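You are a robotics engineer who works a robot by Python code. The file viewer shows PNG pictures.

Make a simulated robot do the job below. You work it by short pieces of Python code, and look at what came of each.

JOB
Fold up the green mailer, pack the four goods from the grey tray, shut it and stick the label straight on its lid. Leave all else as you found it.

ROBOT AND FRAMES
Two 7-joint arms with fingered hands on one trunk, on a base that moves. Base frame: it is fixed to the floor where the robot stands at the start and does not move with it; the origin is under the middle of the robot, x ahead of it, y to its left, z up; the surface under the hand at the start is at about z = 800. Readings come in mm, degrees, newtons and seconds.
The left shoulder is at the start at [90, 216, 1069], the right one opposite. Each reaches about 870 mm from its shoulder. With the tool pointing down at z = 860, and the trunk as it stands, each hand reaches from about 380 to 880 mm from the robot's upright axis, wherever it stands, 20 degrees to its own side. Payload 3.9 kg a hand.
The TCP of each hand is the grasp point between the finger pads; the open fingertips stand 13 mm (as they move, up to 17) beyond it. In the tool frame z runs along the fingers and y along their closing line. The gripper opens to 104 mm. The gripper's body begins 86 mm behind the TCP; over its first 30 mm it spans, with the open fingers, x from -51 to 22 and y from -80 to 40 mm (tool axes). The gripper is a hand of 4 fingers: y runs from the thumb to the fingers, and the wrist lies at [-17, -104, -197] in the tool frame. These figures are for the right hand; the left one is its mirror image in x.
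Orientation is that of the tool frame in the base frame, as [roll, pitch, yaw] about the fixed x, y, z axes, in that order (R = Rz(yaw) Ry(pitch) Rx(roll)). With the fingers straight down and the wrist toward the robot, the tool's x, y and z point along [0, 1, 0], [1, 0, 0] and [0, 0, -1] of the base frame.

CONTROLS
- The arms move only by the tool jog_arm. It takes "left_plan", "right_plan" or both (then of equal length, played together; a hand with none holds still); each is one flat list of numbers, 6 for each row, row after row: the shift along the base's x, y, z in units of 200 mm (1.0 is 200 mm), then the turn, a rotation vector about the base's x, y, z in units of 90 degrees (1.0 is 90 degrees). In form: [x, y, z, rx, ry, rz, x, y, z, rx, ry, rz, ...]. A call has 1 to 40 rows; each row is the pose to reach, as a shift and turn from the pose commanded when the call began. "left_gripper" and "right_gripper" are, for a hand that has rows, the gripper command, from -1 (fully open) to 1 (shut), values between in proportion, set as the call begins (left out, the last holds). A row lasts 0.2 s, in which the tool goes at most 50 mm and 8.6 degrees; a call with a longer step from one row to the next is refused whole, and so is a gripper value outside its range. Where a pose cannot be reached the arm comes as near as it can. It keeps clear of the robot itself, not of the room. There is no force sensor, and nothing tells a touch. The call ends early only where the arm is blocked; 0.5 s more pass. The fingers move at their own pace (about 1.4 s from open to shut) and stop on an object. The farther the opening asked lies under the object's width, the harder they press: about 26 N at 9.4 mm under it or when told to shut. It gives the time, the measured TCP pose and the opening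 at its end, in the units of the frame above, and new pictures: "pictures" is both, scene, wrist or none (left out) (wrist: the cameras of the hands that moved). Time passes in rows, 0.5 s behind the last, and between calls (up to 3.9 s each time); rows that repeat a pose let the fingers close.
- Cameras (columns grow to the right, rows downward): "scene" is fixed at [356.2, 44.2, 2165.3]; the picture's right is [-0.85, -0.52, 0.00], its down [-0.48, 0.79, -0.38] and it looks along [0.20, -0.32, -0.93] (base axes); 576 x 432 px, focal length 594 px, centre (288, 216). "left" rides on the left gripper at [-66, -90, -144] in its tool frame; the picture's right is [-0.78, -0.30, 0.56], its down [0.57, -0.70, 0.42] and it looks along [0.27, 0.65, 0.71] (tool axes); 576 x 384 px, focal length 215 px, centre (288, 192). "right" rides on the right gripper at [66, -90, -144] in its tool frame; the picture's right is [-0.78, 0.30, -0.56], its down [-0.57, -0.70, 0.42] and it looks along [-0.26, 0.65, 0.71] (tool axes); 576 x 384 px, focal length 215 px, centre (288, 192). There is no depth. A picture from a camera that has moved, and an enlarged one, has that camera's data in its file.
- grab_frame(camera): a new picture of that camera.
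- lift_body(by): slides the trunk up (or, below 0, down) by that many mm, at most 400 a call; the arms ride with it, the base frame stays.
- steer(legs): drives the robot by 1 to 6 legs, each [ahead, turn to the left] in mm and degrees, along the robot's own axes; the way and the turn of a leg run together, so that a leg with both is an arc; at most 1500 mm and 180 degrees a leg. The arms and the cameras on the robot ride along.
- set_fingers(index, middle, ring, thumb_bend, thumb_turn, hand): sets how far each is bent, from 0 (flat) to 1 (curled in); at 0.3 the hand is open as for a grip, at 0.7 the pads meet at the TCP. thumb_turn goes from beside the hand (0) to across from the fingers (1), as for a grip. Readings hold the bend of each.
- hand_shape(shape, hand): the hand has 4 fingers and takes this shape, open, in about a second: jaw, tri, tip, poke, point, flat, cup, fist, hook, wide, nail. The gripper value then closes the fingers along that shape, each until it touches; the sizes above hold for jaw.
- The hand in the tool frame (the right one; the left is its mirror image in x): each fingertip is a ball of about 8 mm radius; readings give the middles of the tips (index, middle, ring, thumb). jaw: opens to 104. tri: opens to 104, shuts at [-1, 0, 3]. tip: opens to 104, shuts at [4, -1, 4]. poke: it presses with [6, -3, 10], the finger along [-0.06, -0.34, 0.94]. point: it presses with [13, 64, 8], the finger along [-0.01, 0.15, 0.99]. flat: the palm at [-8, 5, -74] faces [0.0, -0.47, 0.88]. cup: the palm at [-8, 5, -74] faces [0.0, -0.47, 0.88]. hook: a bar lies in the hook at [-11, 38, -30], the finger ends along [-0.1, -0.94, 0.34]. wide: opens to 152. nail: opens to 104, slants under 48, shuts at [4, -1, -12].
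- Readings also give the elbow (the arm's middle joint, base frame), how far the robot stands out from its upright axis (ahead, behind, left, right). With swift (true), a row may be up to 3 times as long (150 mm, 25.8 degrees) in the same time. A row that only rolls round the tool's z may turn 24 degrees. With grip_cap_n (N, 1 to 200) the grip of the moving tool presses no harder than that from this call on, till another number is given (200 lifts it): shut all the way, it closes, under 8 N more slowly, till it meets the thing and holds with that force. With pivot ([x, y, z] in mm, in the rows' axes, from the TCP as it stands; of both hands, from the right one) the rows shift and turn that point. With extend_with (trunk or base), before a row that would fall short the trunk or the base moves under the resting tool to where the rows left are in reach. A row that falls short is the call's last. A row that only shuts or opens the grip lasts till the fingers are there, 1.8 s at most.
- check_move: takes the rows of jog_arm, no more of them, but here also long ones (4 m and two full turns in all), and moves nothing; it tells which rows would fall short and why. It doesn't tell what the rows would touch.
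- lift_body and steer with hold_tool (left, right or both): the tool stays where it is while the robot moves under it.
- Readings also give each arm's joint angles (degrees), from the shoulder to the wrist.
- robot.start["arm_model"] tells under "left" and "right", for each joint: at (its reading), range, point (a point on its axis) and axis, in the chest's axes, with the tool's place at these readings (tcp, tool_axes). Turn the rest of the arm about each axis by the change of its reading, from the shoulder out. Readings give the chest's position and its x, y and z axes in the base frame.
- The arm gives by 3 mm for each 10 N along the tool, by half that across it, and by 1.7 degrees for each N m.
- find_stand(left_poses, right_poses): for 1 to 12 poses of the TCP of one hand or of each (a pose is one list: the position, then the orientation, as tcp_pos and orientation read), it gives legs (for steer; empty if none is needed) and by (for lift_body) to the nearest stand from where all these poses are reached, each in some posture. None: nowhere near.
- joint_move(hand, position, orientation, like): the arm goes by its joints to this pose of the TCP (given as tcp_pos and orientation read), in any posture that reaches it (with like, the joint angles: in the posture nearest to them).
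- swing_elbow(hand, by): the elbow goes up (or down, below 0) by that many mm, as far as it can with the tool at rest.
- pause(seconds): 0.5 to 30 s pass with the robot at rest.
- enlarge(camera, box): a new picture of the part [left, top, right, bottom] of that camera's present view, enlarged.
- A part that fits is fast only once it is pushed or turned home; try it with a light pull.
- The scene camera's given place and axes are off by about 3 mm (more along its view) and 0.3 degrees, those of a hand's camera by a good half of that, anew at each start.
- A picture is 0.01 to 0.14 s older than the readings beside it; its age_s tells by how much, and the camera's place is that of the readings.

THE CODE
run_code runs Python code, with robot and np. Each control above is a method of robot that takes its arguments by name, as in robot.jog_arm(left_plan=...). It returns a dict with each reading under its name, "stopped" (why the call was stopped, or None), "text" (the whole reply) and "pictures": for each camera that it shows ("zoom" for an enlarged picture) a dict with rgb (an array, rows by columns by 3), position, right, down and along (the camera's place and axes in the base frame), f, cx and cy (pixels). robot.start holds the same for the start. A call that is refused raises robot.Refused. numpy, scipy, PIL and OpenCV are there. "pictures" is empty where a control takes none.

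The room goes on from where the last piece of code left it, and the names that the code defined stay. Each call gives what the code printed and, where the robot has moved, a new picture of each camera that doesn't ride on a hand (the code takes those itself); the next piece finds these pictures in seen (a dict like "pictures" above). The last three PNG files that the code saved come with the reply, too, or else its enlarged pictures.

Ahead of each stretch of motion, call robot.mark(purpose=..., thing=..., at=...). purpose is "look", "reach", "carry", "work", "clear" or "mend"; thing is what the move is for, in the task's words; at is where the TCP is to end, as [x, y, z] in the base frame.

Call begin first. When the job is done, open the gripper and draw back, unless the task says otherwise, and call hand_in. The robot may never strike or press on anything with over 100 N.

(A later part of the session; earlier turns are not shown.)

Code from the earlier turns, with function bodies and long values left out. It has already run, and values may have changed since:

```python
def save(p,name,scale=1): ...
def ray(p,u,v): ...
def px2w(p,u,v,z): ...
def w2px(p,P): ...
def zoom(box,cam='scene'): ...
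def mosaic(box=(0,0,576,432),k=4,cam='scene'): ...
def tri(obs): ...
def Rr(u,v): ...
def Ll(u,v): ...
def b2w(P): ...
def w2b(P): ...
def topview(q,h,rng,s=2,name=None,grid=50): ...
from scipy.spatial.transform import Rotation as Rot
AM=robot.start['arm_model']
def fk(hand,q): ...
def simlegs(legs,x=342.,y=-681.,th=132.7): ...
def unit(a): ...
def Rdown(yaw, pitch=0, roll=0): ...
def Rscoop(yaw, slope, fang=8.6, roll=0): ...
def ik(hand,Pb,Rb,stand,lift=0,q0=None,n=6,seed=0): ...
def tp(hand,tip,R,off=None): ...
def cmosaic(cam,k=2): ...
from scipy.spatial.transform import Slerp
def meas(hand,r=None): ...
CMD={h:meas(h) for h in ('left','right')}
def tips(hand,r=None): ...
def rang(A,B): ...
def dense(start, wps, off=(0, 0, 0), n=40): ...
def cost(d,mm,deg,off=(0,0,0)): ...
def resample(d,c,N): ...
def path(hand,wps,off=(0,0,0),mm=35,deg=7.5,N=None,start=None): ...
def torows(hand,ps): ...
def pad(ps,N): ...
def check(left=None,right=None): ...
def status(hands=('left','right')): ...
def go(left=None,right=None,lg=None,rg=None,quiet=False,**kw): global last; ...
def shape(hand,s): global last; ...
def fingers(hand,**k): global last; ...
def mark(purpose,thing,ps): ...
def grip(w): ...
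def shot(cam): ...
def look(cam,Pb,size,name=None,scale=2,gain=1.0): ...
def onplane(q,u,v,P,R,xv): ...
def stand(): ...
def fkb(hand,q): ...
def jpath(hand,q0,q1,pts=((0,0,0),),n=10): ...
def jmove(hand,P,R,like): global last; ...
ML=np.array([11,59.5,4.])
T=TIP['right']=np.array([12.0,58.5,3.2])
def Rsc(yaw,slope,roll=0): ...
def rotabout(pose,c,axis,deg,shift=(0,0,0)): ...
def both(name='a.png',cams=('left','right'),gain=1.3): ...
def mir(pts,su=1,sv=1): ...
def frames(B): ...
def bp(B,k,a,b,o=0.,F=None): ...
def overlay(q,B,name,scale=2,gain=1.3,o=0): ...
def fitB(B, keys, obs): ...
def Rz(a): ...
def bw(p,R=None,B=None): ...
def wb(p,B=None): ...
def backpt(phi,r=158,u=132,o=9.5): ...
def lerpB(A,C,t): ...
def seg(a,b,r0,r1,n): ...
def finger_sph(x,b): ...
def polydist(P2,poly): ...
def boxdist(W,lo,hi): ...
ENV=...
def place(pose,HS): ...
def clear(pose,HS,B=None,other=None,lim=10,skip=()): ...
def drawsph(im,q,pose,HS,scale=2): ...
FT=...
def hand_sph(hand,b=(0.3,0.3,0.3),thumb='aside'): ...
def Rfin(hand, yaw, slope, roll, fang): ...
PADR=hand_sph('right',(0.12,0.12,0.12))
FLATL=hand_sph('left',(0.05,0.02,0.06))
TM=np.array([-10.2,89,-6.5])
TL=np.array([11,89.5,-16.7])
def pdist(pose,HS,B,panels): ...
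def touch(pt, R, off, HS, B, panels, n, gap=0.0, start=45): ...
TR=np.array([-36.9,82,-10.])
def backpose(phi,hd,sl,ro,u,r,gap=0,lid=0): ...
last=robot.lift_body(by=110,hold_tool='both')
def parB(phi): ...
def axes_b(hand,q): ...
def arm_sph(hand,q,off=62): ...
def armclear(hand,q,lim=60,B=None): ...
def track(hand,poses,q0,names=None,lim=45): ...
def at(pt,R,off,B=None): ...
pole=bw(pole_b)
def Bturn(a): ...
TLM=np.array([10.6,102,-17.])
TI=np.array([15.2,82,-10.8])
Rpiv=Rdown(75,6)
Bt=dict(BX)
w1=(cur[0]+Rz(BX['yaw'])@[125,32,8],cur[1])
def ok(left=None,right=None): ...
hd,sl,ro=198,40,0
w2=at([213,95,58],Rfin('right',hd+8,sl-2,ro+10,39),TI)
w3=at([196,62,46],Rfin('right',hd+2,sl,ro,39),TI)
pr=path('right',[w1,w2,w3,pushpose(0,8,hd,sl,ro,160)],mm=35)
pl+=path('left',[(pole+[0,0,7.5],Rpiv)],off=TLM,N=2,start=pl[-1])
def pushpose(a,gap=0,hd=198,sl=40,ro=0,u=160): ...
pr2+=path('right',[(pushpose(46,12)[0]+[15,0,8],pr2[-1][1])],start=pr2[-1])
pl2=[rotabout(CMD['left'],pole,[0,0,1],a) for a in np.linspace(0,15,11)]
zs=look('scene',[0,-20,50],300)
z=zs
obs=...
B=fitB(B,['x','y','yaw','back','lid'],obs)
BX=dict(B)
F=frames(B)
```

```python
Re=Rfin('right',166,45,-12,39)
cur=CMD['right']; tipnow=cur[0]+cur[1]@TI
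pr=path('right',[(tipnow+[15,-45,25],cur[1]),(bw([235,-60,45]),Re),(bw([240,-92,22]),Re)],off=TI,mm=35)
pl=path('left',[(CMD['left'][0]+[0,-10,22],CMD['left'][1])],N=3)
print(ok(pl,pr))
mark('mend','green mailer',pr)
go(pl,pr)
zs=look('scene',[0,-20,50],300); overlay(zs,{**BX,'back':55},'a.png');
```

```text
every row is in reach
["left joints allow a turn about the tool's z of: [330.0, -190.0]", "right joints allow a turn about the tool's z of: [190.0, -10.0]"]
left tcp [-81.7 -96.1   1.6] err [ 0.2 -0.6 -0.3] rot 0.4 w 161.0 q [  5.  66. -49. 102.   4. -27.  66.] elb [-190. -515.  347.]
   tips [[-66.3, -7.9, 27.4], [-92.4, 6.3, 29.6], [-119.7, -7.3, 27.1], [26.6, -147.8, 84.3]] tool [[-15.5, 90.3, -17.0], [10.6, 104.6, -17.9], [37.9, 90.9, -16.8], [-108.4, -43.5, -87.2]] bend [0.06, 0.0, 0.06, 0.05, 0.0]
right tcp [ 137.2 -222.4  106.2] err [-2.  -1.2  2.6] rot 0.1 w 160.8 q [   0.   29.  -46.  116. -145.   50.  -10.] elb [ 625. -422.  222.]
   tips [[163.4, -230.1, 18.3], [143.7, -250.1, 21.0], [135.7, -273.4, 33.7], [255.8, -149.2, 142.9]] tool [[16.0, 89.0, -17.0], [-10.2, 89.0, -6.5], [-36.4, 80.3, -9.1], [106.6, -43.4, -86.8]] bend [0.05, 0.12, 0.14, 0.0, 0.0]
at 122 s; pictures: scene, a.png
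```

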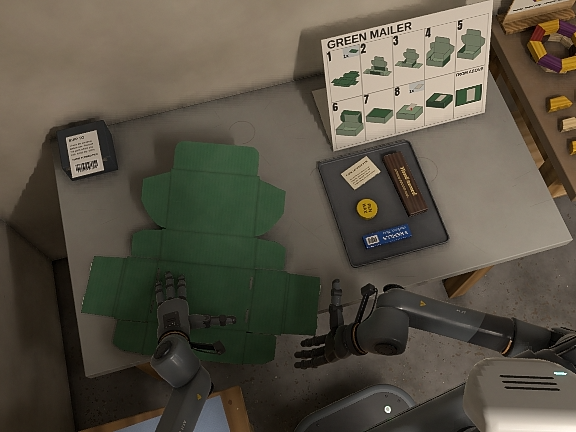

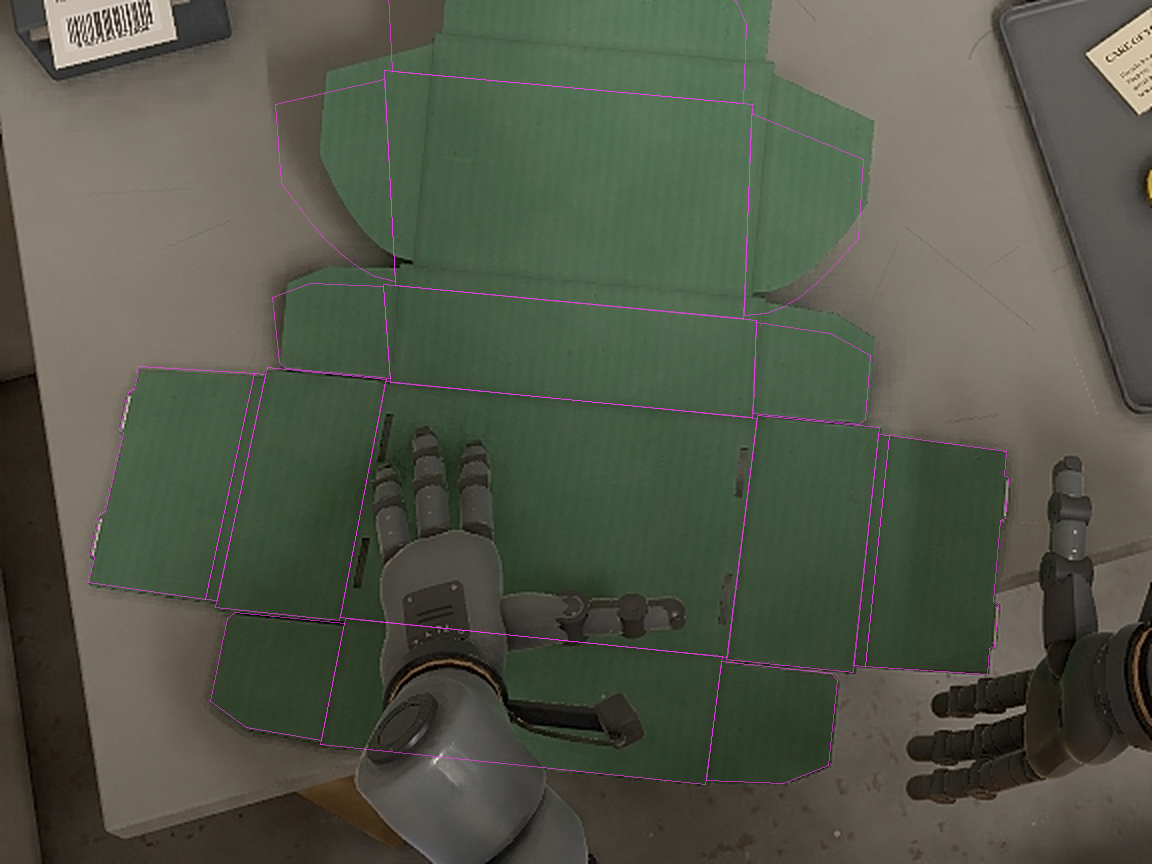

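```python
TI=np.array(last['right_fingertips'][0])
pole_b=np.array([-75,20,0.]); pole=bw(pole_b)
wps=[(bw([240,-88,7]),Re)]+[(bw([240,-77,h],None,Bturn(a)),Rz(a*0.8)@Re) for a,h in [(0,6),(4,6),(7,8),(12,8),(17,8)]]
pr=path('right',wps,off=TI,mm=22)
pr+=path('right',[(bw([245,-88,30],None,Bturn(17)),wps[-1][1])],off=TI,start=pr[-1])
print(ok(None,pr))
mark('mend','green mailer',pr)
go(None,pr)
zs=look('scene',[0,-20,50],300); overlay(zs,Bturn(17),'a.png');
```

```text
every row is in reach
["right joints allow a turn about the tool's z of: [360.0, -210.0]"]
right tcp [ 189.8 -139.4  122.2] err [-0.6 -1.3  4.3] rot 0.1 w 160.6 q [  14.   40.  -42.  104. -107.   50.  -38.] elb [ 663. -345.  263.]
   tips [[218.2, -140.5, 33.1], [202.7, -164.6, 37.0], [200.4, -189.1, 49.6], [287.7, -40.2, 159.1]] tool [[16.3, 90.3, -18.0], [-10.2, 89.0, -6.5], [-36.4, 80.3, -9.1], [106.6, -43.4, -86.8]] bend [0.05, 0.12, 0.14, 0.0, 0.0]
at 124 s; pictures: scene, a.png
```

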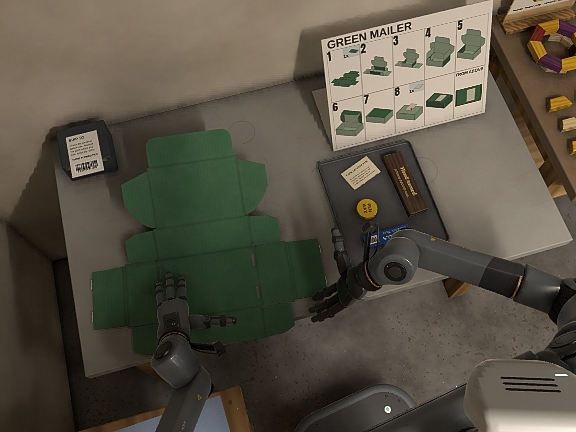

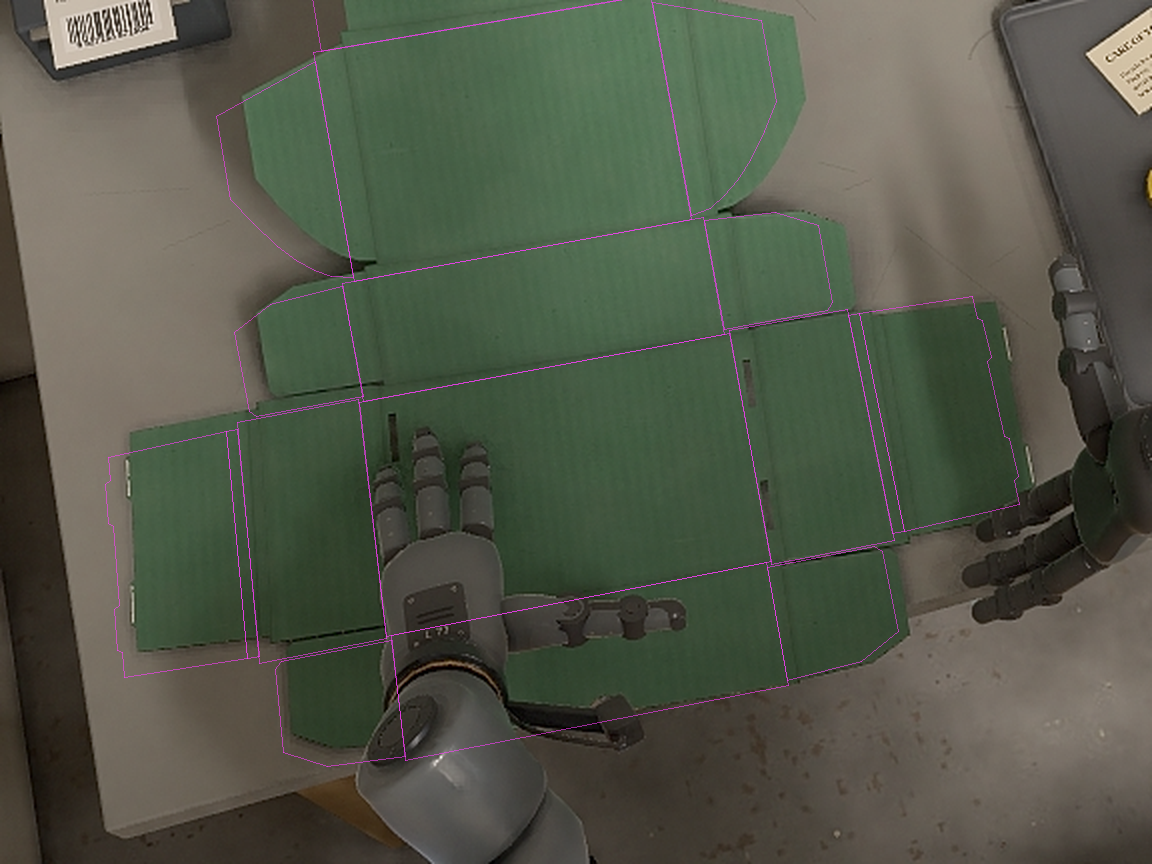

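```python
print(BX); print(ENV); print(FT); print(TI,TM,TR,TL,TLM,ML,T)
obs=[(zs,'inR',273.5,69.5,996,302),(zs,'inL',-273.5,69.5,130,434),(zs,'inL',-273.5,-69.5,137,650),(zs,'earFR',185,-132,909,633),(zs,'earFL',-185,-132,291,733),(zs,'base',111.5,40,749,383),(zs,'base',111.5,-40,767,504),(zs,'base',-111.5,40,394,437),(zs,'dustL',-173,267,243,97),(zs,'dustR',173,267,794,17),(zs,'earBL',-185,132,258,316),(zs,'earBR',185,132,845,225)]
B=dict(BX); B.update(x=-5,y=-27,yaw=-6.5,back=22,lid=-3)
r=fitB(B,['x','y','yaw','back','lid'],obs); print(r)
```

```text
{'front': 0.0, 'back': np.float64(22.300432589597445), 'lid': np.float64(-2.9999261544164604), 'tuck': 0, 'earFR': 0.0, 'earBR': 0.0, 'dustR': 0, 'outR': 0.0, 'strR': 0.0, 'inR': 0.0, 'earFL': 0.0, 'earBL': 0.0, 'dustL': 0.0, 'outL': 0.0, 'strL': 0.0, 'inL': 0.0, 'x': np.float64(-30.217381693295835), 'y': np.float64(-52.014498718437814), 'z': 1.5, 'yaw': np.float64(-21.614160706556554), 'pitch': 0, 'roll': 0}
{'table': ([-322, -164, -30], [872, 465, 0]), 'table2': ([-700, -1200, -100], [7, -287, 66]), 'tray': ([326, -92, 0], [582, 200, 14]), 'goods': ([372, -56, 0], [558, 185, 36]), 'sheet': ([380, 225, 0], [810, 430, 290]), 'disp': ([-285, 325, 0], [-160, 440, 80])}
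{'index': {0.0: [(31, -74), (62, -48), (81, -32), (94, -22)], 0.3: [(31, -74), (45, -36), (54, -12), (59, 3)], 0.55: [(31, -74), (36, -34), (33, -11), (27.5, 3.5)], 0.7: [(31, -74), (24, -35), (14, -12), (8, 4)], 1.0: [(31, -74), (7, -38), (-16, -41), (-7, -56)], 0.12: [(31, -74), (56, -43), (71, -24), (82, -11)]}, 'middle': {0.0: [(33, -72), (70, -45), (90, -29), (103, -19)], 0.3: [(33, -72), (61, -38), (65, -12), (60, 4)], 0.55: [(33, -72), (48, -29), (40, -8), (28, 3)], 0.7: [(33, -72), (36, -26), (21, -6), (8, 4)], 1.0: [(33, -72), (6, -29), (-20, -37), (-7, -56)], 0.12: [(33, -72), (66, -42), (80, -21), (89, -6)]}, 'ring': {0.0: [(31, -74), (64, -49), (84, -33), (97, -23)], 0.3: [(31, -74), (54, -39), (60, -15), (59.5, 0.4)], 0.55: [(31, -74), (42, -33), (37, -11), (28, 1)], 0.7: [(31, -74), (30, -31), (19, -10), (8, 0)], 1.0: [(31, -74), (6, -34), (-20, -42), (-9, -61)], 0.12: [(31, -74), (60, -44), (73, -24), (83, -10.5)]}}
[ 16.  89. -17.] [-10.2  89.   -6.5] [-36.9  82.  -10. ] [ 11.   89.5 -16.7] [ 10.6 102.  -17. ] [11.  59.5  4. ] [12.  58.5  3.2]
{'x': -7.9, 'y': -28.7, 'yaw': -6.7, 'back': 31.3, 'lid': -10.8} res mm [0.8 1.3 1.6 0.8 1.  0.3 1.1 0.2 0.5 0.3 2.2 0.8]
{'front': 0.0, 'back': np.float64(31.268635509656047), 'lid': np.float64(-10.801472763517548), 'tuck': 0, 'earFR': 0.0, 'earBR': 0.0, 'dustR': 0, 'outR': 0.0, 'strR': 0.0, 'inR': 0.0, 'earFL': 0.0, 'earBL': 0.0, 'dustL': 0.0, 'outL': 0.0, 'strL': 0.0, 'inL': 0.0, 'x': np.float64(-7.8975106706667555), 'y': np.float64(-28.687898825363487), 'z': 1.5, 'yaw': np.float64(-6.665676332662318), 'pitch': 0, 'roll': 0}
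at 124 s; pictures: none, as the robot has not moved
```

```python
BX=r
z=look('scene',[0,0,30],300)
overlay(z,BX,'a.png')
ql=shot('left'); qr=shot('right')
overlay(ql,BX,'b.png'); overlay(qr,BX,'c.png')
status()
```

```text
left tcp [-80.9 -95.9   2.7] err [ 0.9 -0.5  0.8] rot 0.4 w 161.0 q [  5.  66. -49. 102.   4. -27.  66.] elb [-190. -515.  347.]
   tips [[-65.2, -7.8, 28.6], [-92.0, 7.9, 32.8], [-118.6, -7.0, 28.3], [27.1, -148.1, 85.5]] tool [[-15.5, 90.3, -17.0], [11.3, 106.2, -19.7], [37.9, 90.9, -16.8], [-108.4, -43.5, -87.2]] bend [0.06, 0.0, 0.06, 0.05, 0.0]
right tcp [ 189.8 -139.4  122.2] err [-0.6 -1.3  4.3] rot 0.1 w 160.6 q [  14.   40.  -42.  104. -107.   50.  -38.] elb [ 663. -345.  263.]
   tips [[218.2, -140.5, 33.1], [202.7, -164.6, 37.0], [200.4, -189.1, 49.6], [287.7, -40.2, 159.1]] tool [[16.3, 90.3, -18.0], [-10.2, 89.0, -6.5], [-36.4, 80.3, -9.1], [106.6, -43.4, -86.8]] bend [0.05, 0.12, 0.14, 0.0, 0.0]
at 124 s; pictures: a.png, b.png, c.png
```

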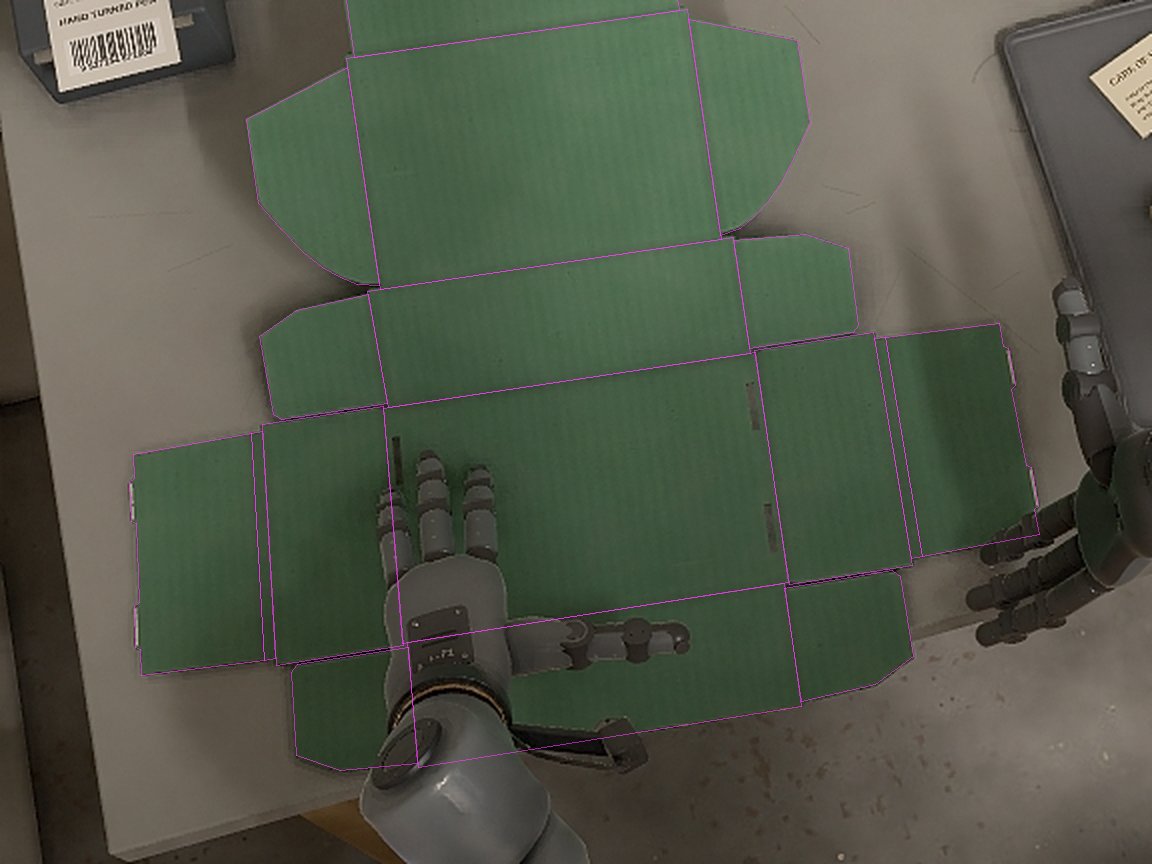

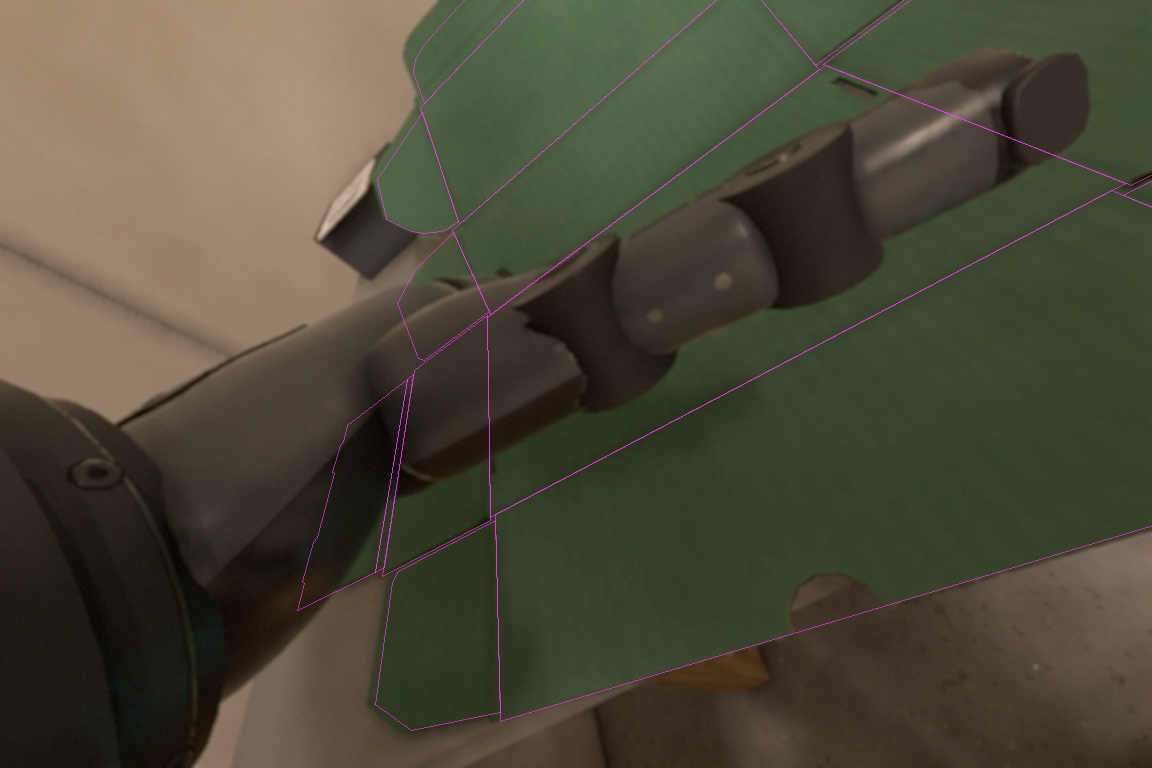

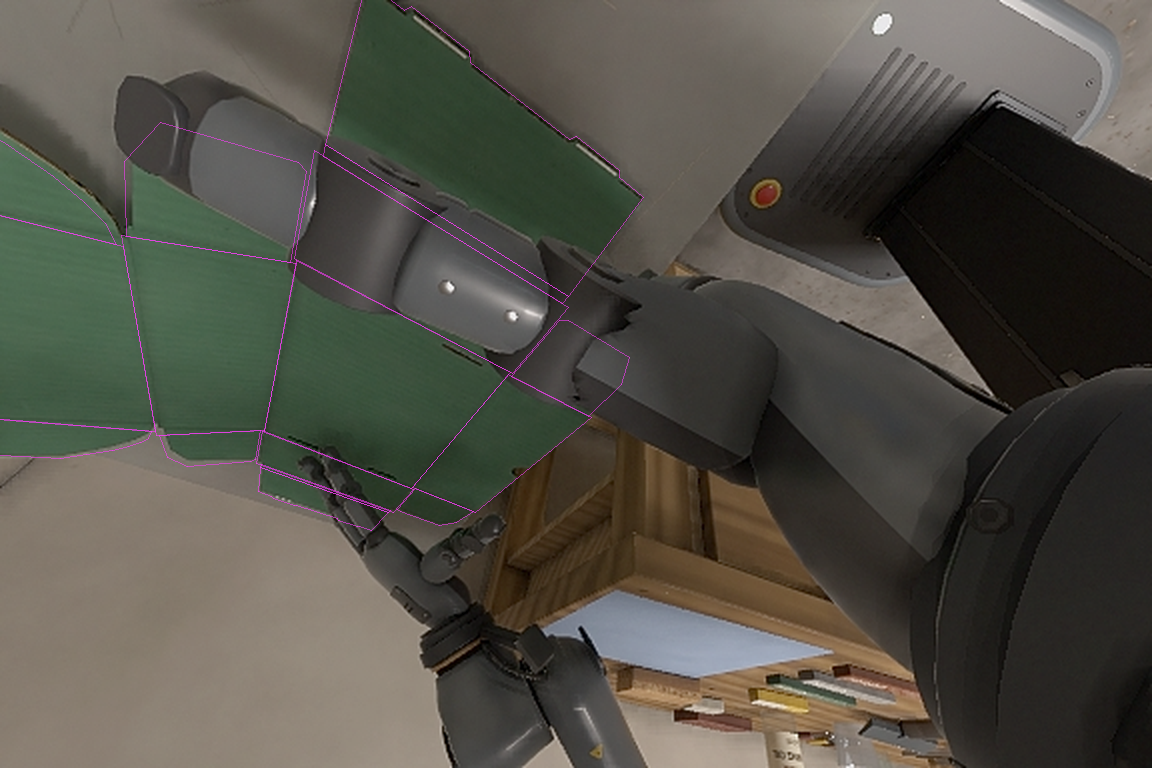

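```python
zl=look('left',bp(BX,'dustL',-150,260),200); overlay(zl,BX,'a.png')
zr=look('right',bp(BX,'dustR',150,200),200); overlay(zr,BX,'b.png')
zs2=look('scene',[0,200,80],300); overlay(zs2,BX,'c.png')
```

```text
at 124 s; pictures: a.png, b.png, c.png
```

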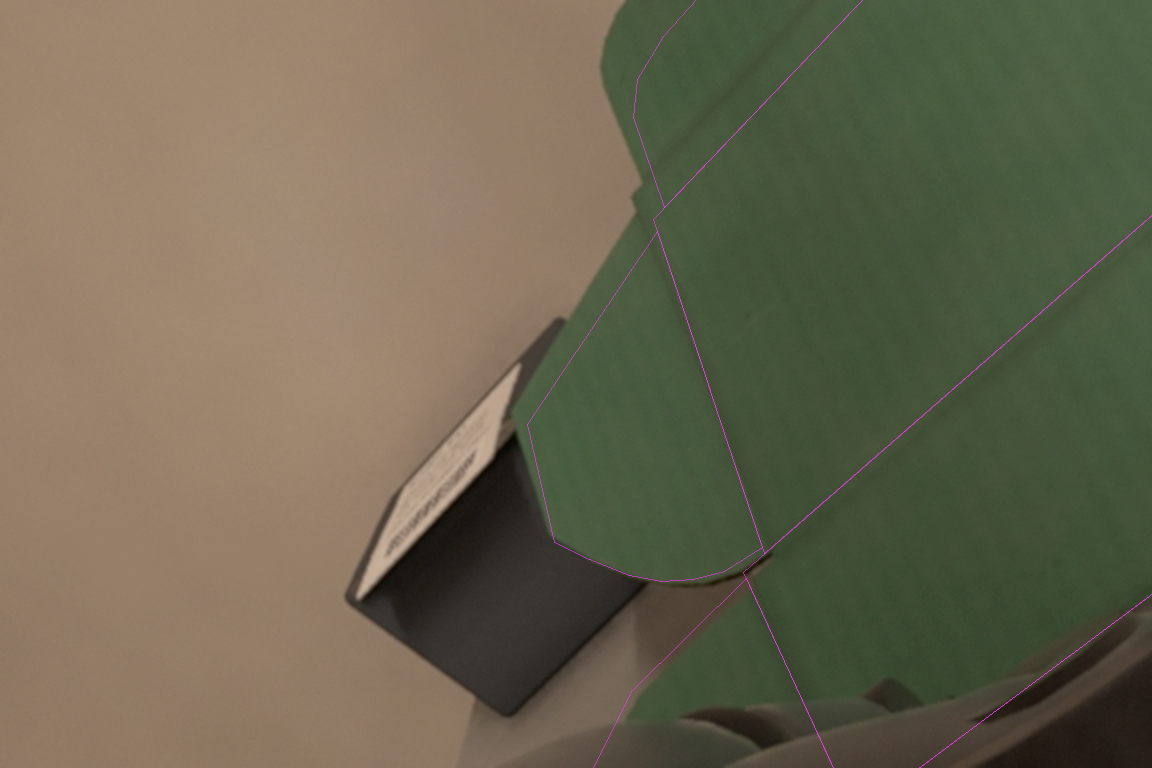

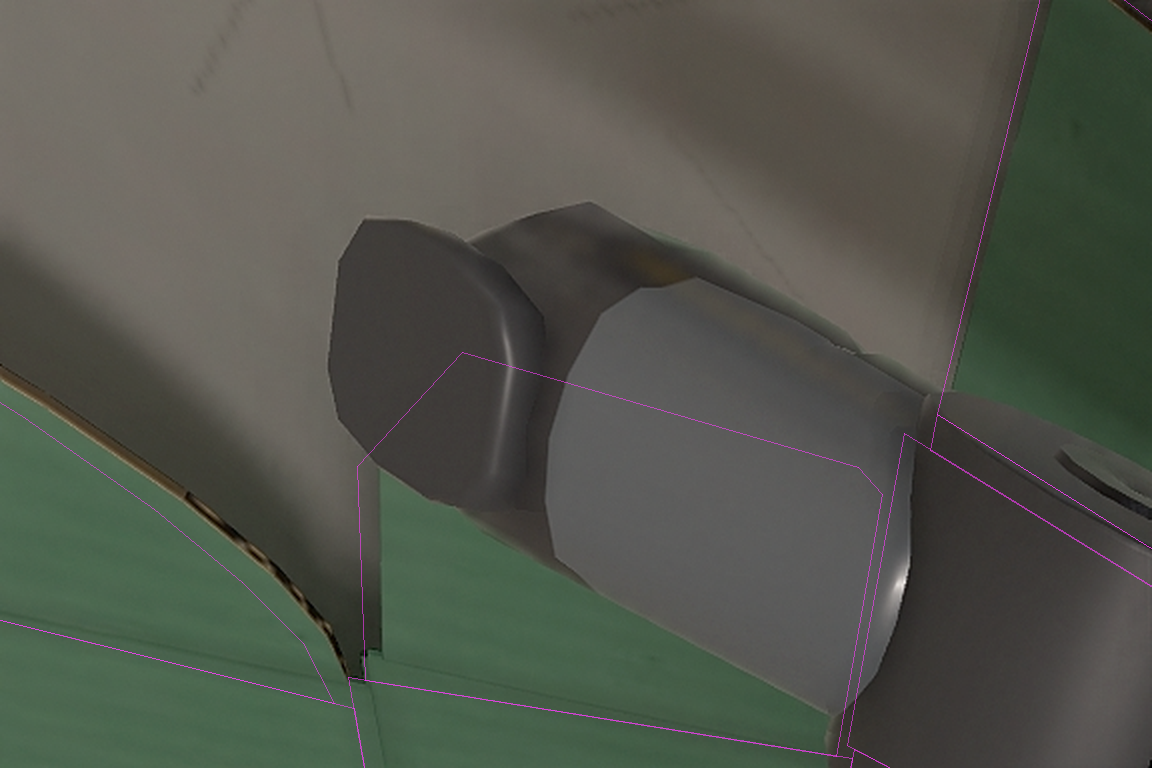

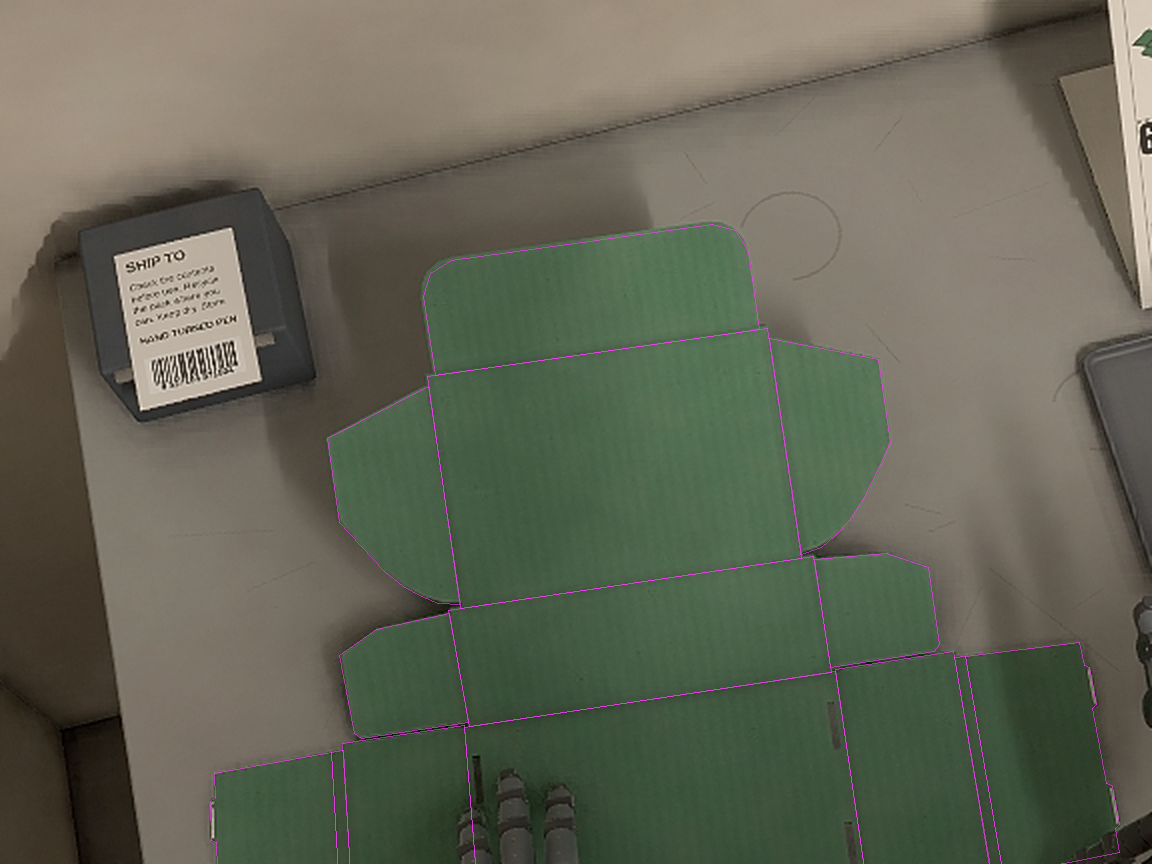

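```python
obs2=obs+[(zl,'lid',-107,296,632,196),(zl,'dustL',-173,267,512,415),(zl,'dustL',-173,214,552,542),(zr,'back',114.5,150,372,650),(zs2,'lid',107,296,767,325),(zs2,'lid',-107,296,427,375)]
BX=fitB(BX,['x','y','yaw','back','lid'],obs2)
print(PADR[0].round(), PADR[1])
hold=at([70,30,3],Rdown(90,5),TL)
print(hold[0], CMD['left'][0], rang(hold[1],CMD['left'][1]))
keys=[(23,178,10,14,125,135,7,-3),(44,186,12,20,125,118,0,-3),(60,194,12,28,112,112),(75,197,12,34,102,110),(90,198,13,40,96,108),(105,196,16,44,92,106),(120,194,20,46,90,105),(130,192,23,48,90,105)]
ps=[]
for k in keys:
    pose,d,Bk=backpose(*k); ps.append(pose); print(k[0],pose[0].round(),d,clear(pose,PADR,Bk,(hold,FLATL),lim=12))
q=track('right',ps,last['right_joint angles'])
```

```text
{'x': -8.0, 'y': -29.3, 'yaw': -6.7, 'back': 25.4, 'lid': 1.5} res mm [0.3 1.1 1.8 1.5 0.8 0.8 1.8 0.7 1.4 0.4 2.1 1.  0.8 0.5 1.5 2.9 1.7 1.3]
[[  12.   31.  -74.   12.]
 [  12.   39.  -64.   12.]
 [  12.   48.  -53.   12.]
 [  12.   56.  -43.   12.]
 [  12.   64.  -34.   11.]
 [  12.   71.  -24.   10.]
 [  12.   76.  -18.    9.]
 [  12.   82.  -11.    8.]
 [ -11.   33.  -72.   12.]
 [ -11.   44.  -62.   12.]
 [ -11.   55.  -52.   12.]
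 [ -11.   66.  -42.   12.]
 [ -11.   73.  -32.   11.]
 [ -11.   80.  -21.   10.]
 [ -11.   84.  -14.    9.]
 [ -11.   89.   -6.    8.]
 [ -35.   31.  -74.   12.]
 [ -35.   41.  -64.   12.]
 [ -35.   50.  -54.   12.]
 [ -35.   60.  -44.   12.]
 [ -35.   66.  -34.   11.]
 [ -35.   73.  -24.   10.]
 [ -35.   78.  -17.    9.]
 [ -35.   83.  -10.    8.]
 [  15.  -26. -102.   18.]
 [  36.  -29.  -96.   16.]
 [  58.  -32.  -90.   14.]
 [  70.  -35.  -89.   12.]
 [  82.  -38.  -88.   11.]
 [  95.  -40.  -88.   10.]
 [ 107.  -43.  -87.    9.]
 [   9.   13.  -85.   15.]
 [ -13.   13.  -85.   15.]
 [ -36.   13.  -85.   15.]
 [   5.   -5.  -97.   18.]
 [ -14.   -5.  -97.   18.]
 [ -33.   -5.  -97.   18.]
 [   0.  -26. -110.   22.]
 [ -28.  -26. -110.   22.]
 [ -17.  -55. -131.   32.]
 [ -17.  -80. -164.   40.]
 [ -17. -104. -197.   50.]
 [  70.  -97. -148.   20.]
 [  42.  -75. -138.   10.]] ['index', 'index', 'index', 'index', 'index', 'index', 'index', 'indextip', 'middle', 'middle', 'middle', 'middle', 'middle', 'middle', 'middle', 'middletip', 'ring', 'ring', 'ring', 'ring', 'ring', 'ring', 'ring', 'ringtip', 'thumb', 'thumb', 'thumb', 'thumb', 'thumb', 'thumb', 'thumbtip', 'palm', 'palm', 'palm', 'palm', 'palm', 'palm', 'palm', 'palm', 'neck', 'wrist', 'wrist', 'cam', 'cam']
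[ 65.62638435 -96.09581183 -21.43689043] [-81.82730912 -95.42238923   1.93122453] 6.811284329738892
23 [173. 178. 111.] (np.float64(7.050693344598061), 'ring/dustR', array([179., 213.])) {'index/dustR': 9, 'middle/dustR': 12, 'ring/dustR': 7, 'cam/sheet': 5}
44 [163. 135. 159.] (np.float64(0.0819980842608814), 'ring/dustR', array([165., 202.])) {'index/dustR': 12, 'middle/dustR': 8, 'ring/dustR': 0, 'ringtip/dustR': 4}
60 [146.  98. 181.] (np.float64(0.059287119199911587), 'ringtip/dustR', array([111., 188.])) {'ring/lid': 6, 'ringtip/lid': 1, 'ring/dustR': 0, 'ringtip/dustR': 0}
75 [134.  65. 192.] (np.float64(0.059386179550449114), 'ringtip/lid', array([101., 186.])) {'ring/lid': 2, 'ringtip/lid': 0, 'ring/dustR': 2, 'ringtip/dustR': 2}
90 [125.  30. 195.] (np.float64(0.059443924961113837), 'ringtip/lid', array([ 95., 183.])) {'ring/lid': 2, 'ringtip/lid': 0, 'ring/dustR': 3, 'ringtip/dustR': 6}
105 [114.  -4. 191.] (np.float64(0.05950112504318028), 'ringtip/lid', array([ 91., 181.])) {'ring/lid': 3, 'ringtip/lid': 0, 'ring/dustR': 4, 'ringtip/dustR': 9}
120 [103. -33. 182.] (np.float64(0.05939629323836826), 'ringtip/lid', array([ 89., 179.])) {'ring/lid': 3, 'ringtip/lid': 0, 'ring/dustR': 4, 'ringtip/dustR': 11}
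130 [ 97. -52. 173.] (np.float64(0.05924097456204791), 'ringtip/lid', array([ 89., 179.])) {'ring/lid': 3, 'ringtip/lid': 0, 'ring/dustR': 5, 'ringtip/dustR': 11}
0 44.1 [  63.    9. -145.   21.   81.   57. -152.] elb [ 457. -203.  333.] wr [391.  85. 141.] {'fore/tray': 45, 'fore/goods': 23}
1 20.0 [  66.   10. -147.   20.   73.   67. -153.] elb [ 458. -194.  348.] wr [387. 105. 174.] {}
2 15.3 [  68.    9. -147.   20.   67.   73. -159.] elb [ 453. -190.  356.] wr [370. 111. 193.] {}
3 4.8 [  69.    8. -147.   20.   65.   77. -164.] elb [ 446. -191.  357.] wr [353. 109. 197.] {}
4 0.1 [  52.   11.  -54.   22.  -37.   73. -156.] elb [ 465. -210.  321.] wr [341.  88. 202.] {}
5 0.0 [  41.   14.  -40.   43.  -58.   65. -148.] elb [ 503. -238.  285.] wr [330.  49. 211.] {}
6 0.0 [  36.   17.  -41.   55.  -66.   58. -141.] elb [ 525. -256.  269.] wr [319.  13. 218.] {}
7 0.0 [  33.   19.  -43.   62.  -70.   53. -138.] elb [ 538. -265.  263.] wr [311. -12. 220.] {}
at 124 s; pictures: none, as the robot has not moved
```

```python
BX['back']=25.5; BX['lid']=0.
ST0,LF0=stand(); print(ST0,LF0)
def fwd(S,d): return (S[0]+d*np.cos(np.radians(S[2])),S[1]+d*np.sin(np.radians(S[2])),S[2])
for d in (0,90):
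    ST=fwd(ST0,d); LF=LF0; print('drive',d,np.round(ST))
    keys=[(25,166,12,16,128,120,7,0),(44,174,12,22,122,112,0,-3),(60,184,12,28,112,110),(75,192,12,34,102,108),(90,196,13,40,96,106),(105,196,16,44,92,106),(120,194,20,46,90,105),(135,192,25,48,90,103)]
    ps=[]
    for k in keys:
        pose,dd,Bk=backpose(*k); ps.append(pose)
        if d==0: print(k[0],pose[0].round(),dd,clear(pose,PADR,Bk,(hold,FLATL),lim=12), {a:b for a,b in clear(hold,FLATL,Bk,lim=25).items() if 'base' not in a and 'table' not in a})
    q=track('right',ps,[45,15,-45,50,-60,60,-140])
    track('left',[hold],last['left_joint angles'])
ST=ST0
print(AM['right']['range'],AM['left']['range'])
```

```text
(np.float64(297.3847014153284), np.float64(-560.018373469328), np.float64(97.90616256351448)) 237.5
drive 0 [ 297. -560.   98.]
25 [173. 155. 114.] (np.float64(7.08581828740526), 'ring/dustR', array([168., 191.])) {'index/dustR': 9, 'middle/dustR': 9, 'ring/dustR': 7} {'middletip/back': 24, 'index/outR': 15, 'indextip/outR': 15}
44 [160. 125. 151.] (np.float64(0.09578849409480483), 'ring/dustR', array([162., 190.])) {'index/dustR': 8, 'middle/dustR': 6, 'ring/dustR': 0, 'ringtip/dustR': 9} {'middletip/back': 24, 'index/outR': 15, 'indextip/outR': 15}
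60 [146.  95. 177.] (np.float64(0.06827902543236597), 'ring/dustR', array([165., 197.])) {'ring/lid': 9, 'ringtip/lid': 5, 'middle/dustR': 12, 'ring/dustR': 0, 'ringtip/dustR': 4} {'middletip/back': 24, 'index/outR': 15, 'indextip/outR': 15}
75 [133.  62. 190.] (np.float64(0.05949497166441553), 'ringtip/lid', array([101., 184.])) {'ring/lid': 1, 'ringtip/lid': 0, 'ring/dustR': 1, 'ringtip/dustR': 2} {'middletip/back': 24, 'index/outR': 15, 'indextip/outR': 15}
90 [125.  29. 193.] (np.float64(0.0594963023728301), 'ringtip/lid', array([ 95., 181.])) {'ring/lid': 2, 'ringtip/lid': 0, 'ring/dustR': 3, 'ringtip/dustR': 6} {'middletip/back': 24, 'index/outR': 15, 'indextip/outR': 15}
105 [114.  -4. 191.] (np.float64(0.05950112504318028), 'ringtip/lid', array([ 91., 181.])) {'ring/lid': 3, 'ringtip/lid': 0, 'ring/dustR': 4, 'ringtip/dustR': 9} {'middletip/back': 22, 'index/outR': 15, 'indextip/outR': 15}
120 [103. -33. 182.] (np.float64(0.05939629323836826), 'ringtip/lid', array([ 89., 179.])) {'ring/lid': 3, 'ringtip/lid': 0, 'ring/dustR': 4, 'ringtip/dustR': 11} {'middle/back': 21, 'middletip/back': 18, 'index/outR': 15, 'indextip/outR': 15}
135 [ 93. -58. 166.] (np.float64(0.05908936291523226), 'ringtip/lid', array([ 89., 177.])) {'ring/lid': 3, 'ringtip/lid': 0, 'ring/dustR': 5, 'ringtip/dustR': 11} {'index/back': 21, 'indextip/back': 21, 'middle/back': 13, 'middletip/back': 12, 'ring/back': 20, 'ringtip/back': 21, 'index/lid': 22, 'middle/lid': 16, 'ring/lid': 20, 'wrist/tuck': 12, 'index/dustR': 25, 'index/outR': 15, 'indextip/outR': 15}
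0 5.2 [  61.    7. -139.   21.   83.   53. -160.] elb [ 450. -213.  324.] wr [379.  66. 120.] {'fore/table': 42, 'fore/tray': 28, 'fore/goods': 6}
1 0.1 [  51.   10.  -68.   17.   -5.   55. -149.] elb [ 464. -221.  310.] wr [378.  76. 152.] {'fore/goods': 25}
2 0.1 [  56.   15.  -85.   23.    7.   60. -153.] elb [ 478. -205.  328.] wr [369.  90. 178.] {}
3 0.1 [  57.   14.  -85.   23.    2.   67. -157.] elb [ 472. -202.  334.] wr [355.  93. 192.] {}
4 0.0 [  51.   14.  -57.   28.  -33.   68. -155.] elb [ 481. -214.  316.] wr [342.  79. 200.] {}
5 0.0 [  41.   14.  -40.   42.  -58.   65. -148.] elb [ 502. -238.  287.] wr [330.  49. 211.] {}
6 0.0 [  36.   17.  -41.   55.  -66.   58. -142.] elb [ 523. -257.  270.] wr [319.  13. 218.] {}
7 0.0 [  34.   20.  -45.   63.  -71.   52. -136.] elb [ 540. -264.  266.] wr [306. -18. 221.] {}
0 0.0 [  6.  47. -53. 103.  -3. -39.  58.] elb [-132. -499.  273.] wr [  35. -214.  165.] {'fore/table2': 41}
drive 90 [ 285. -471.   98.]
0 0.0 [  23.   11.  -28.   49.  -54.   42. -132.] elb [ 509. -225.  230.] wr [380.  71. 115.] {'fore/table': 17, 'fore/tray': 3, 'fore/goods': -19}
1 0.0 [  23.   15.  -30.   56.  -59.   47. -129.] elb [ 528. -221.  234.] wr [378.  76. 152.] {'fore/tray': 37, 'fore/goods': 15}
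2 0.0 [  26.   17.  -33.   57.  -60.   55. -132.] elb [ 532. -205.  245.] wr [369.  90. 178.] {'fore/goods': 40}
3 0.0 [  28.   18.  -35.   58.  -61.   61. -136.] elb [ 531. -195.  251.] wr [354.  93. 192.] {}
4 0.0 [  27.   19.  -36.   62.  -64.   63. -140.] elb [ 535. -200.  248.] wr [342.  79. 200.] {}
5 0.0 [  24.   20.  -38.   70.  -69.   59. -138.] elb [ 548. -214.  242.] wr [330.  49. 211.] {}
6 0.0 [  22.   24.  -42.   78.  -74.   52. -133.] elb [ 565. -224.  240.] wr [319.  13. 218.] {}
7 0.0 [  23.   28.  -48.   84.  -78.   44. -127.] elb [ 581. -220.  248.] wr [306. -18. 221.] {}
0 0.0 [ -3.  56. -58. 113. -19. -40.  73.] elb [-169. -459.  300.] wr [  35. -214.  165.] {'fore/table2': 33}
[[-66.0, 170.0], [-23.0, 147.0], [-147.0, 147.0], [2.0, 144.0], [-164.0, 164.0], [-115.0, 115.0], [-172.0, 172.0]] [[-66.0, 170.0], [-23.0, 147.0], [-147.0, 147.0], [2.0, 144.0], [-164.0, 164.0], [-115.0, 115.0], [-172.0, 172.0]]
at 124 s; pictures: none, as the robot has not moved
```

```python
mark('reach','back wall of the green mailer',np.array([175.,160,120]))
last=robot.steer(legs=[[90,0]],hold_tool='left'); print([l for l in last['text'].split('\n') if not l.startswith(('left_','right_'))])
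for h in CMD: CMD[h]=meas(h)
ST,LF=stand(); print(ST,LF); status()
keys=[(25.5,172,20,16,140,140,9,0),(44,178,16,22,128,120,0,-3),(60,186,13,28,114,110),(75,193,12,34,102,108),(90,197,13,40,96,106),(105,196,16,44,92,106),(120,194,20,46,90,105),(135,192,25,48,90,103)]
ps=[]
for k in keys:
    pose,dd,Bk=backpose(*k); ps.append(pose); print(k[0],pose[0].round(),(pose[0]+pose[1]@TR).round(),dd,clear(pose,PADR,Bk,(hold,FLATL),lim=14))
q=track('right',ps,[23,11,-28,49,-54,42,-132])
```

```text
['clock: 126.5', 'trunk travel left (down, up): [-735.0, 205.0]', 'robot x, y, heading: [193.0, -101.6, -34.9]', 'stands out: [534.0, 235.0, 563.0, 471.0]', 'chest position: [195.4, -102.0, 1282.4]', 'chest axes: [[0.8199, -0.5725, -0.0009], [0.5725, 0.8199, 0.0], [0.0007, -0.0005, 1.0]]']
(np.float64(284.51703068514547), np.float64(-468.5744395536243), np.float64(97.80759434424957)) 235.9000000000001
left tcp [-81.6 -95.1   2.6] err [0. 0. 0.] rot 0.0 w 161.0 q [-15.  69. -39. 112. -11. -26.  74.] elb [-201. -500.  361.]
   tips [[-66.0, -7.0, 28.6], [-92.4, 4.6, 27.3], [-119.7, -6.9, 27.5], [26.2, -147.3, 85.6]] tool [[-15.5, 90.3, -17.0], [10.9, 101.6, -14.7], [38.2, 90.1, -16.2], [-108.4, -43.5, -87.2]] bend [0.06, 0.03, 0.06, 0.05, 0.0]
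right tcp [178.3 -48.  121.3] err [0. 0. 0.] rot 0.0 w 160.6 q [  14.   40.  -42.  104. -107.   50.  -38.] elb [ 652. -257.  260.]
   tips [[206.8, -49.2, 32.2], [191.2, -73.2, 36.1], [188.9, -97.8, 48.7], [276.4, 51.0, 158.2]] tool [[16.3, 90.3, -18.0], [-10.2, 89.0, -6.5], [-36.4, 80.3, -9.1], [106.6, -43.4, -86.8]] bend [0.05, 0.12, 0.14, 0.0, 0.0]
25.5 [175. 180. 121.] [156. 168.  33.] (np.float64(9.04671307313259), 'ring/dustR', array([179., 217.])) {'index/dustR': 14, 'ring/dustR': 9, 'cam/sheet': 13}
44 [161. 134. 158.] [140. 129.  70.] (np.float64(0.09750592998516261), 'ring/dustR', array([168., 202.])) {'index/dustR': 9, 'middle/dustR': 7, 'ring/dustR': 0, 'ringtip/dustR': 9}
60 [146.  95. 178.] [121.  96.  91.] (np.float64(0.07304313194648238), 'ring/dustR', array([167., 198.])) {'ring/lid': 9, 'ringtip/lid': 4, 'middle/dustR': 12, 'ring/dustR': 0, 'ringtip/dustR': 3}
75 [134.  63. 190.] [106.  69. 104.] (np.float64(0.05947514864852721), 'ringtip/lid', array([101., 184.])) {'ring/lid': 2, 'ringtip/lid': 0, 'ring/dustR': 1, 'ringtip/dustR': 2}
90 [125.  30. 193.] [ 97.  42. 107.] (np.float64(0.0594705935176254), 'ringtip/lid', array([ 95., 181.])) {'ring/lid': 2, 'ringtip/lid': 0, 'ring/dustR': 3, 'ringtip/dustR': 6}
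105 [114.  -4. 191.] [ 90.  15. 106.] (np.float64(0.05950112504318028), 'ringtip/lid', array([ 91., 181.])) {'ring/lid': 3, 'ringtip/lid': 0, 'ring/dustR': 4, 'ringtip/dustR': 9}
120 [103. -33. 182.] [ 85. -11.  96.] (np.float64(0.05939629323836826), 'ringtip/lid', array([ 89., 179.])) {'ring/lid': 3, 'ringtip/lid': 0, 'ring/dustR': 4, 'ringtip/dustR': 11}
135 [ 93. -58. 166.] [ 82. -32.  80.] (np.float64(0.05908936291523226), 'ringtip/lid', array([ 89., 177.])) {'ring/lid': 3, 'ringtip/lid': 0, 'ring/dustR': 5, 'ringtip/dustR': 11, 'ringtip/hand': 12}
0 0.0 [  32.   17.  -36.   44.  -55.   45. -123.] elb [ 522. -178.  260.] wr [387. 119. 153.] {'fore/tray': 40, 'fore/goods': 18}
1 0.0 [  28.   19.  -34.   55.  -60.   50. -124.] elb [ 537. -196.  248.] wr [381. 100. 174.] {'fore/goods': 36}
2 0.0 [  28.   19.  -34.   57.  -60.   57. -131.] elb [ 535. -196.  248.] wr [369.  97. 183.] {}
3 0.0 [  29.   18.  -36.   58.  -60.   62. -137.] elb [ 531. -191.  251.] wr [354.  97. 192.] {}
4 0.0 [  28.   19.  -37.   62.  -63.   63. -140.] elb [ 534. -196.  248.] wr [341.  84. 200.] {}
5 0.0 [  24.   21.  -38.   71.  -69.   59. -138.] elb [ 549. -213.  240.] wr [330.  49. 211.] {}
6 0.0 [  22.   24.  -42.   79.  -74.   52. -133.] elb [ 566. -223.  239.] wr [319.  13. 218.] {}
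7 0.0 [  23.   28.  -49.   85.  -78.   44. -127.] elb [ 583. -218.  247.] wr [306. -18. 221.] {}
at 127 s; pictures: scene
```

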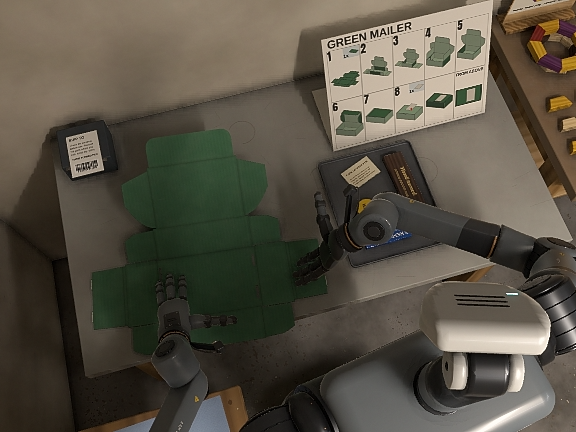

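```python
keys[0]=(25.5,168,20,16,140,133,9,0); keys[1]=(44,176,16,22,126,118,0,-3)
ps=[backpose(*k)[0] for k in keys]; Bs=[backpose(*k)[2] for k in keys]
def pt(pose,off): return (pose[0]+pose[1]@np.asarray(off,float),pose[1])
p0,R0=pt(ps[0],TR)
Rm=Slerp([0,1],Rot.from_matrix([CMD['right'][1],R0]))(0.75).as_matrix()
rp=path('right',[(np.array([232,85,52.]),Rm),(p0+np.array([52,-10,8]),R0),(p0,R0)],TR,mm=38)
hold=at([70,30,3],Rdown(90,5),TL); hp,hR=pt(hold,TL)
lp=path('left',[(hp+[-30,-3,26],hR),(hp+[0,0,16],hR),(hp,hR)],TL,mm=30,N=len(rp))
print(len(rp),len(lp))
for a,b in zip(lp,rp): print(pt(b,TR)[0].round(),clear(b,PADR,BX,(a,FLATL),lim=15),'|',pt(a,TL)[0].round(),clear(a,FLATL,BX,lim=6))
print(ok(lp,rp))
q=track('right',rp,last['right_joint angles'])
```

```text
9 9
[198. -65.  48.] {} | [-73.  -8.  28.] {}
[205. -31.  49.] {} | [-54.  -9.  28.] {}
[213.   3.  50.] {} | [-34.  -9.  28.] {}
[221.  38.  51.] {} | [-15. -10.  29.] {}
[229.  72.  52.] {} | [  5. -10.  29.] {}
[225. 104.  48.] {} | [ 24. -10.  29.] {}
[213. 137.  41.] {} | [ 43. -10.  26.] {}
[189. 155.  35.] {} | [62. -8. 20.] {}
[155. 162.  30.] {'index/dustR': 14, 'ring/dustR': 9} | [65. -8.  3.] {'index/base': -3, 'indextip/base': -8, 'middle/base': -3, 'middletip/base': -7, 'ring/base': -3, 'ringtip/base': -8, 'index/table': 0, 'indextip/table': -5, 'middle/table': 0, 'middletip/table': -4, 'ring/table': 0, 'ringtip/table': -5}
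every row is in reach
0 0.0 [ 24.  50. -54. 101. -93.  36. -45.] elb [ 673. -215.  307.] wr [377. -55. 242.] {}
1 0.0 [ 30.  54. -63.  98. -77.  26. -59.] elb [ 680. -197.  332.] wr [394. -35. 234.] {}
2 0.0 [ 26.  52. -57.  93. -70.  27. -72.] elb [ 677. -210.  316.] wr [411. -14. 225.] {}
3 0.0 [ 21.  47. -49.  88. -68.  31. -83.] elb [ 666. -226.  292.] wr [427.   7. 214.] {}
4 0.0 [ 18.  41. -41.  82. -66.  36. -93.] elb [ 647. -236.  271.] wr [442.  30. 203.] {}
5 0.0 [  18.   33.  -35.   73.  -67.   40. -102.] elb [ 616. -237.  251.] wr [444.  53. 186.] {}
6 0.0 [  20.   26.  -31.   63.  -65.   43. -111.] elb [ 581. -226.  242.] wr [438.  76. 167.] {'fore/goods': 30}
7 0.0 [  24.   21.  -31.   56.  -62.   43. -117.] elb [ 554. -211.  242.] wr [416.  91. 155.] {'fore/tray': 40, 'fore/goods': 18}
8 0.0 [  28.   18.  -35.   51.  -59.   40. -120.] elb [ 530. -197.  247.] wr [382.  97. 150.] {'fore/tray': 36, 'fore/goods': 14}
at 127 s; pictures: scene
```

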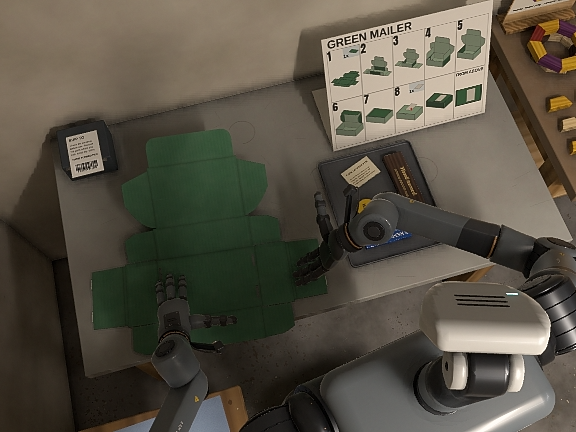

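```python
mark('reach','back wall of the green mailer',rp)
go(lp,rp)
z=look('scene',[60,40,40],240); overlay(z,BX,'a.png')
```

```text
["left joints allow a turn about the tool's z of: [340.0, -120.0]", "right joints allow a turn about the tool's z of: [40.0, -30.0]"]
left tcp [ 67.3 -95.3 -16. ] err [1.6 0.8 5.4] rot 1.7 w 160.8 q [ -8.  52. -52. 114. -20. -40.  68.] elb [-152. -481.  286.]
   tips [[92.5, -11.5, 10.7], [67.2, 4.0, 9.5], [39.8, -4.1, 9.3], [169.4, -160.6, 65.0]] tool [[-15.5, 88.7, -16.5], [11.4, 101.0, -13.8], [37.7, 89.9, -14.7], [-108.4, -43.5, -87.2]] bend [0.06, 0.04, 0.06, 0.05, 0.0]
right tcp [174.7 170.8 117.8] err [ 0.1 -1.5  0.2] rot 0.1 w 160.6 q [  26.   13.  -25.   49.  -70.   44. -118.] elb [ 514. -204.  239.]
   tips [[172.6, 211.6, 33.7], [156.3, 187.9, 31.5], [155.2, 160.2, 32.0], [290.8, 245.8, 158.7]] tool [[16.3, 90.3, -18.0], [-10.2, 89.0, -6.5], [-36.4, 80.3, -9.1], [106.6, -43.4, -86.8]] bend [0.05, 0.12, 0.14, 0.0, 0.0]
at 130 s; pictures: scene, a.png
```

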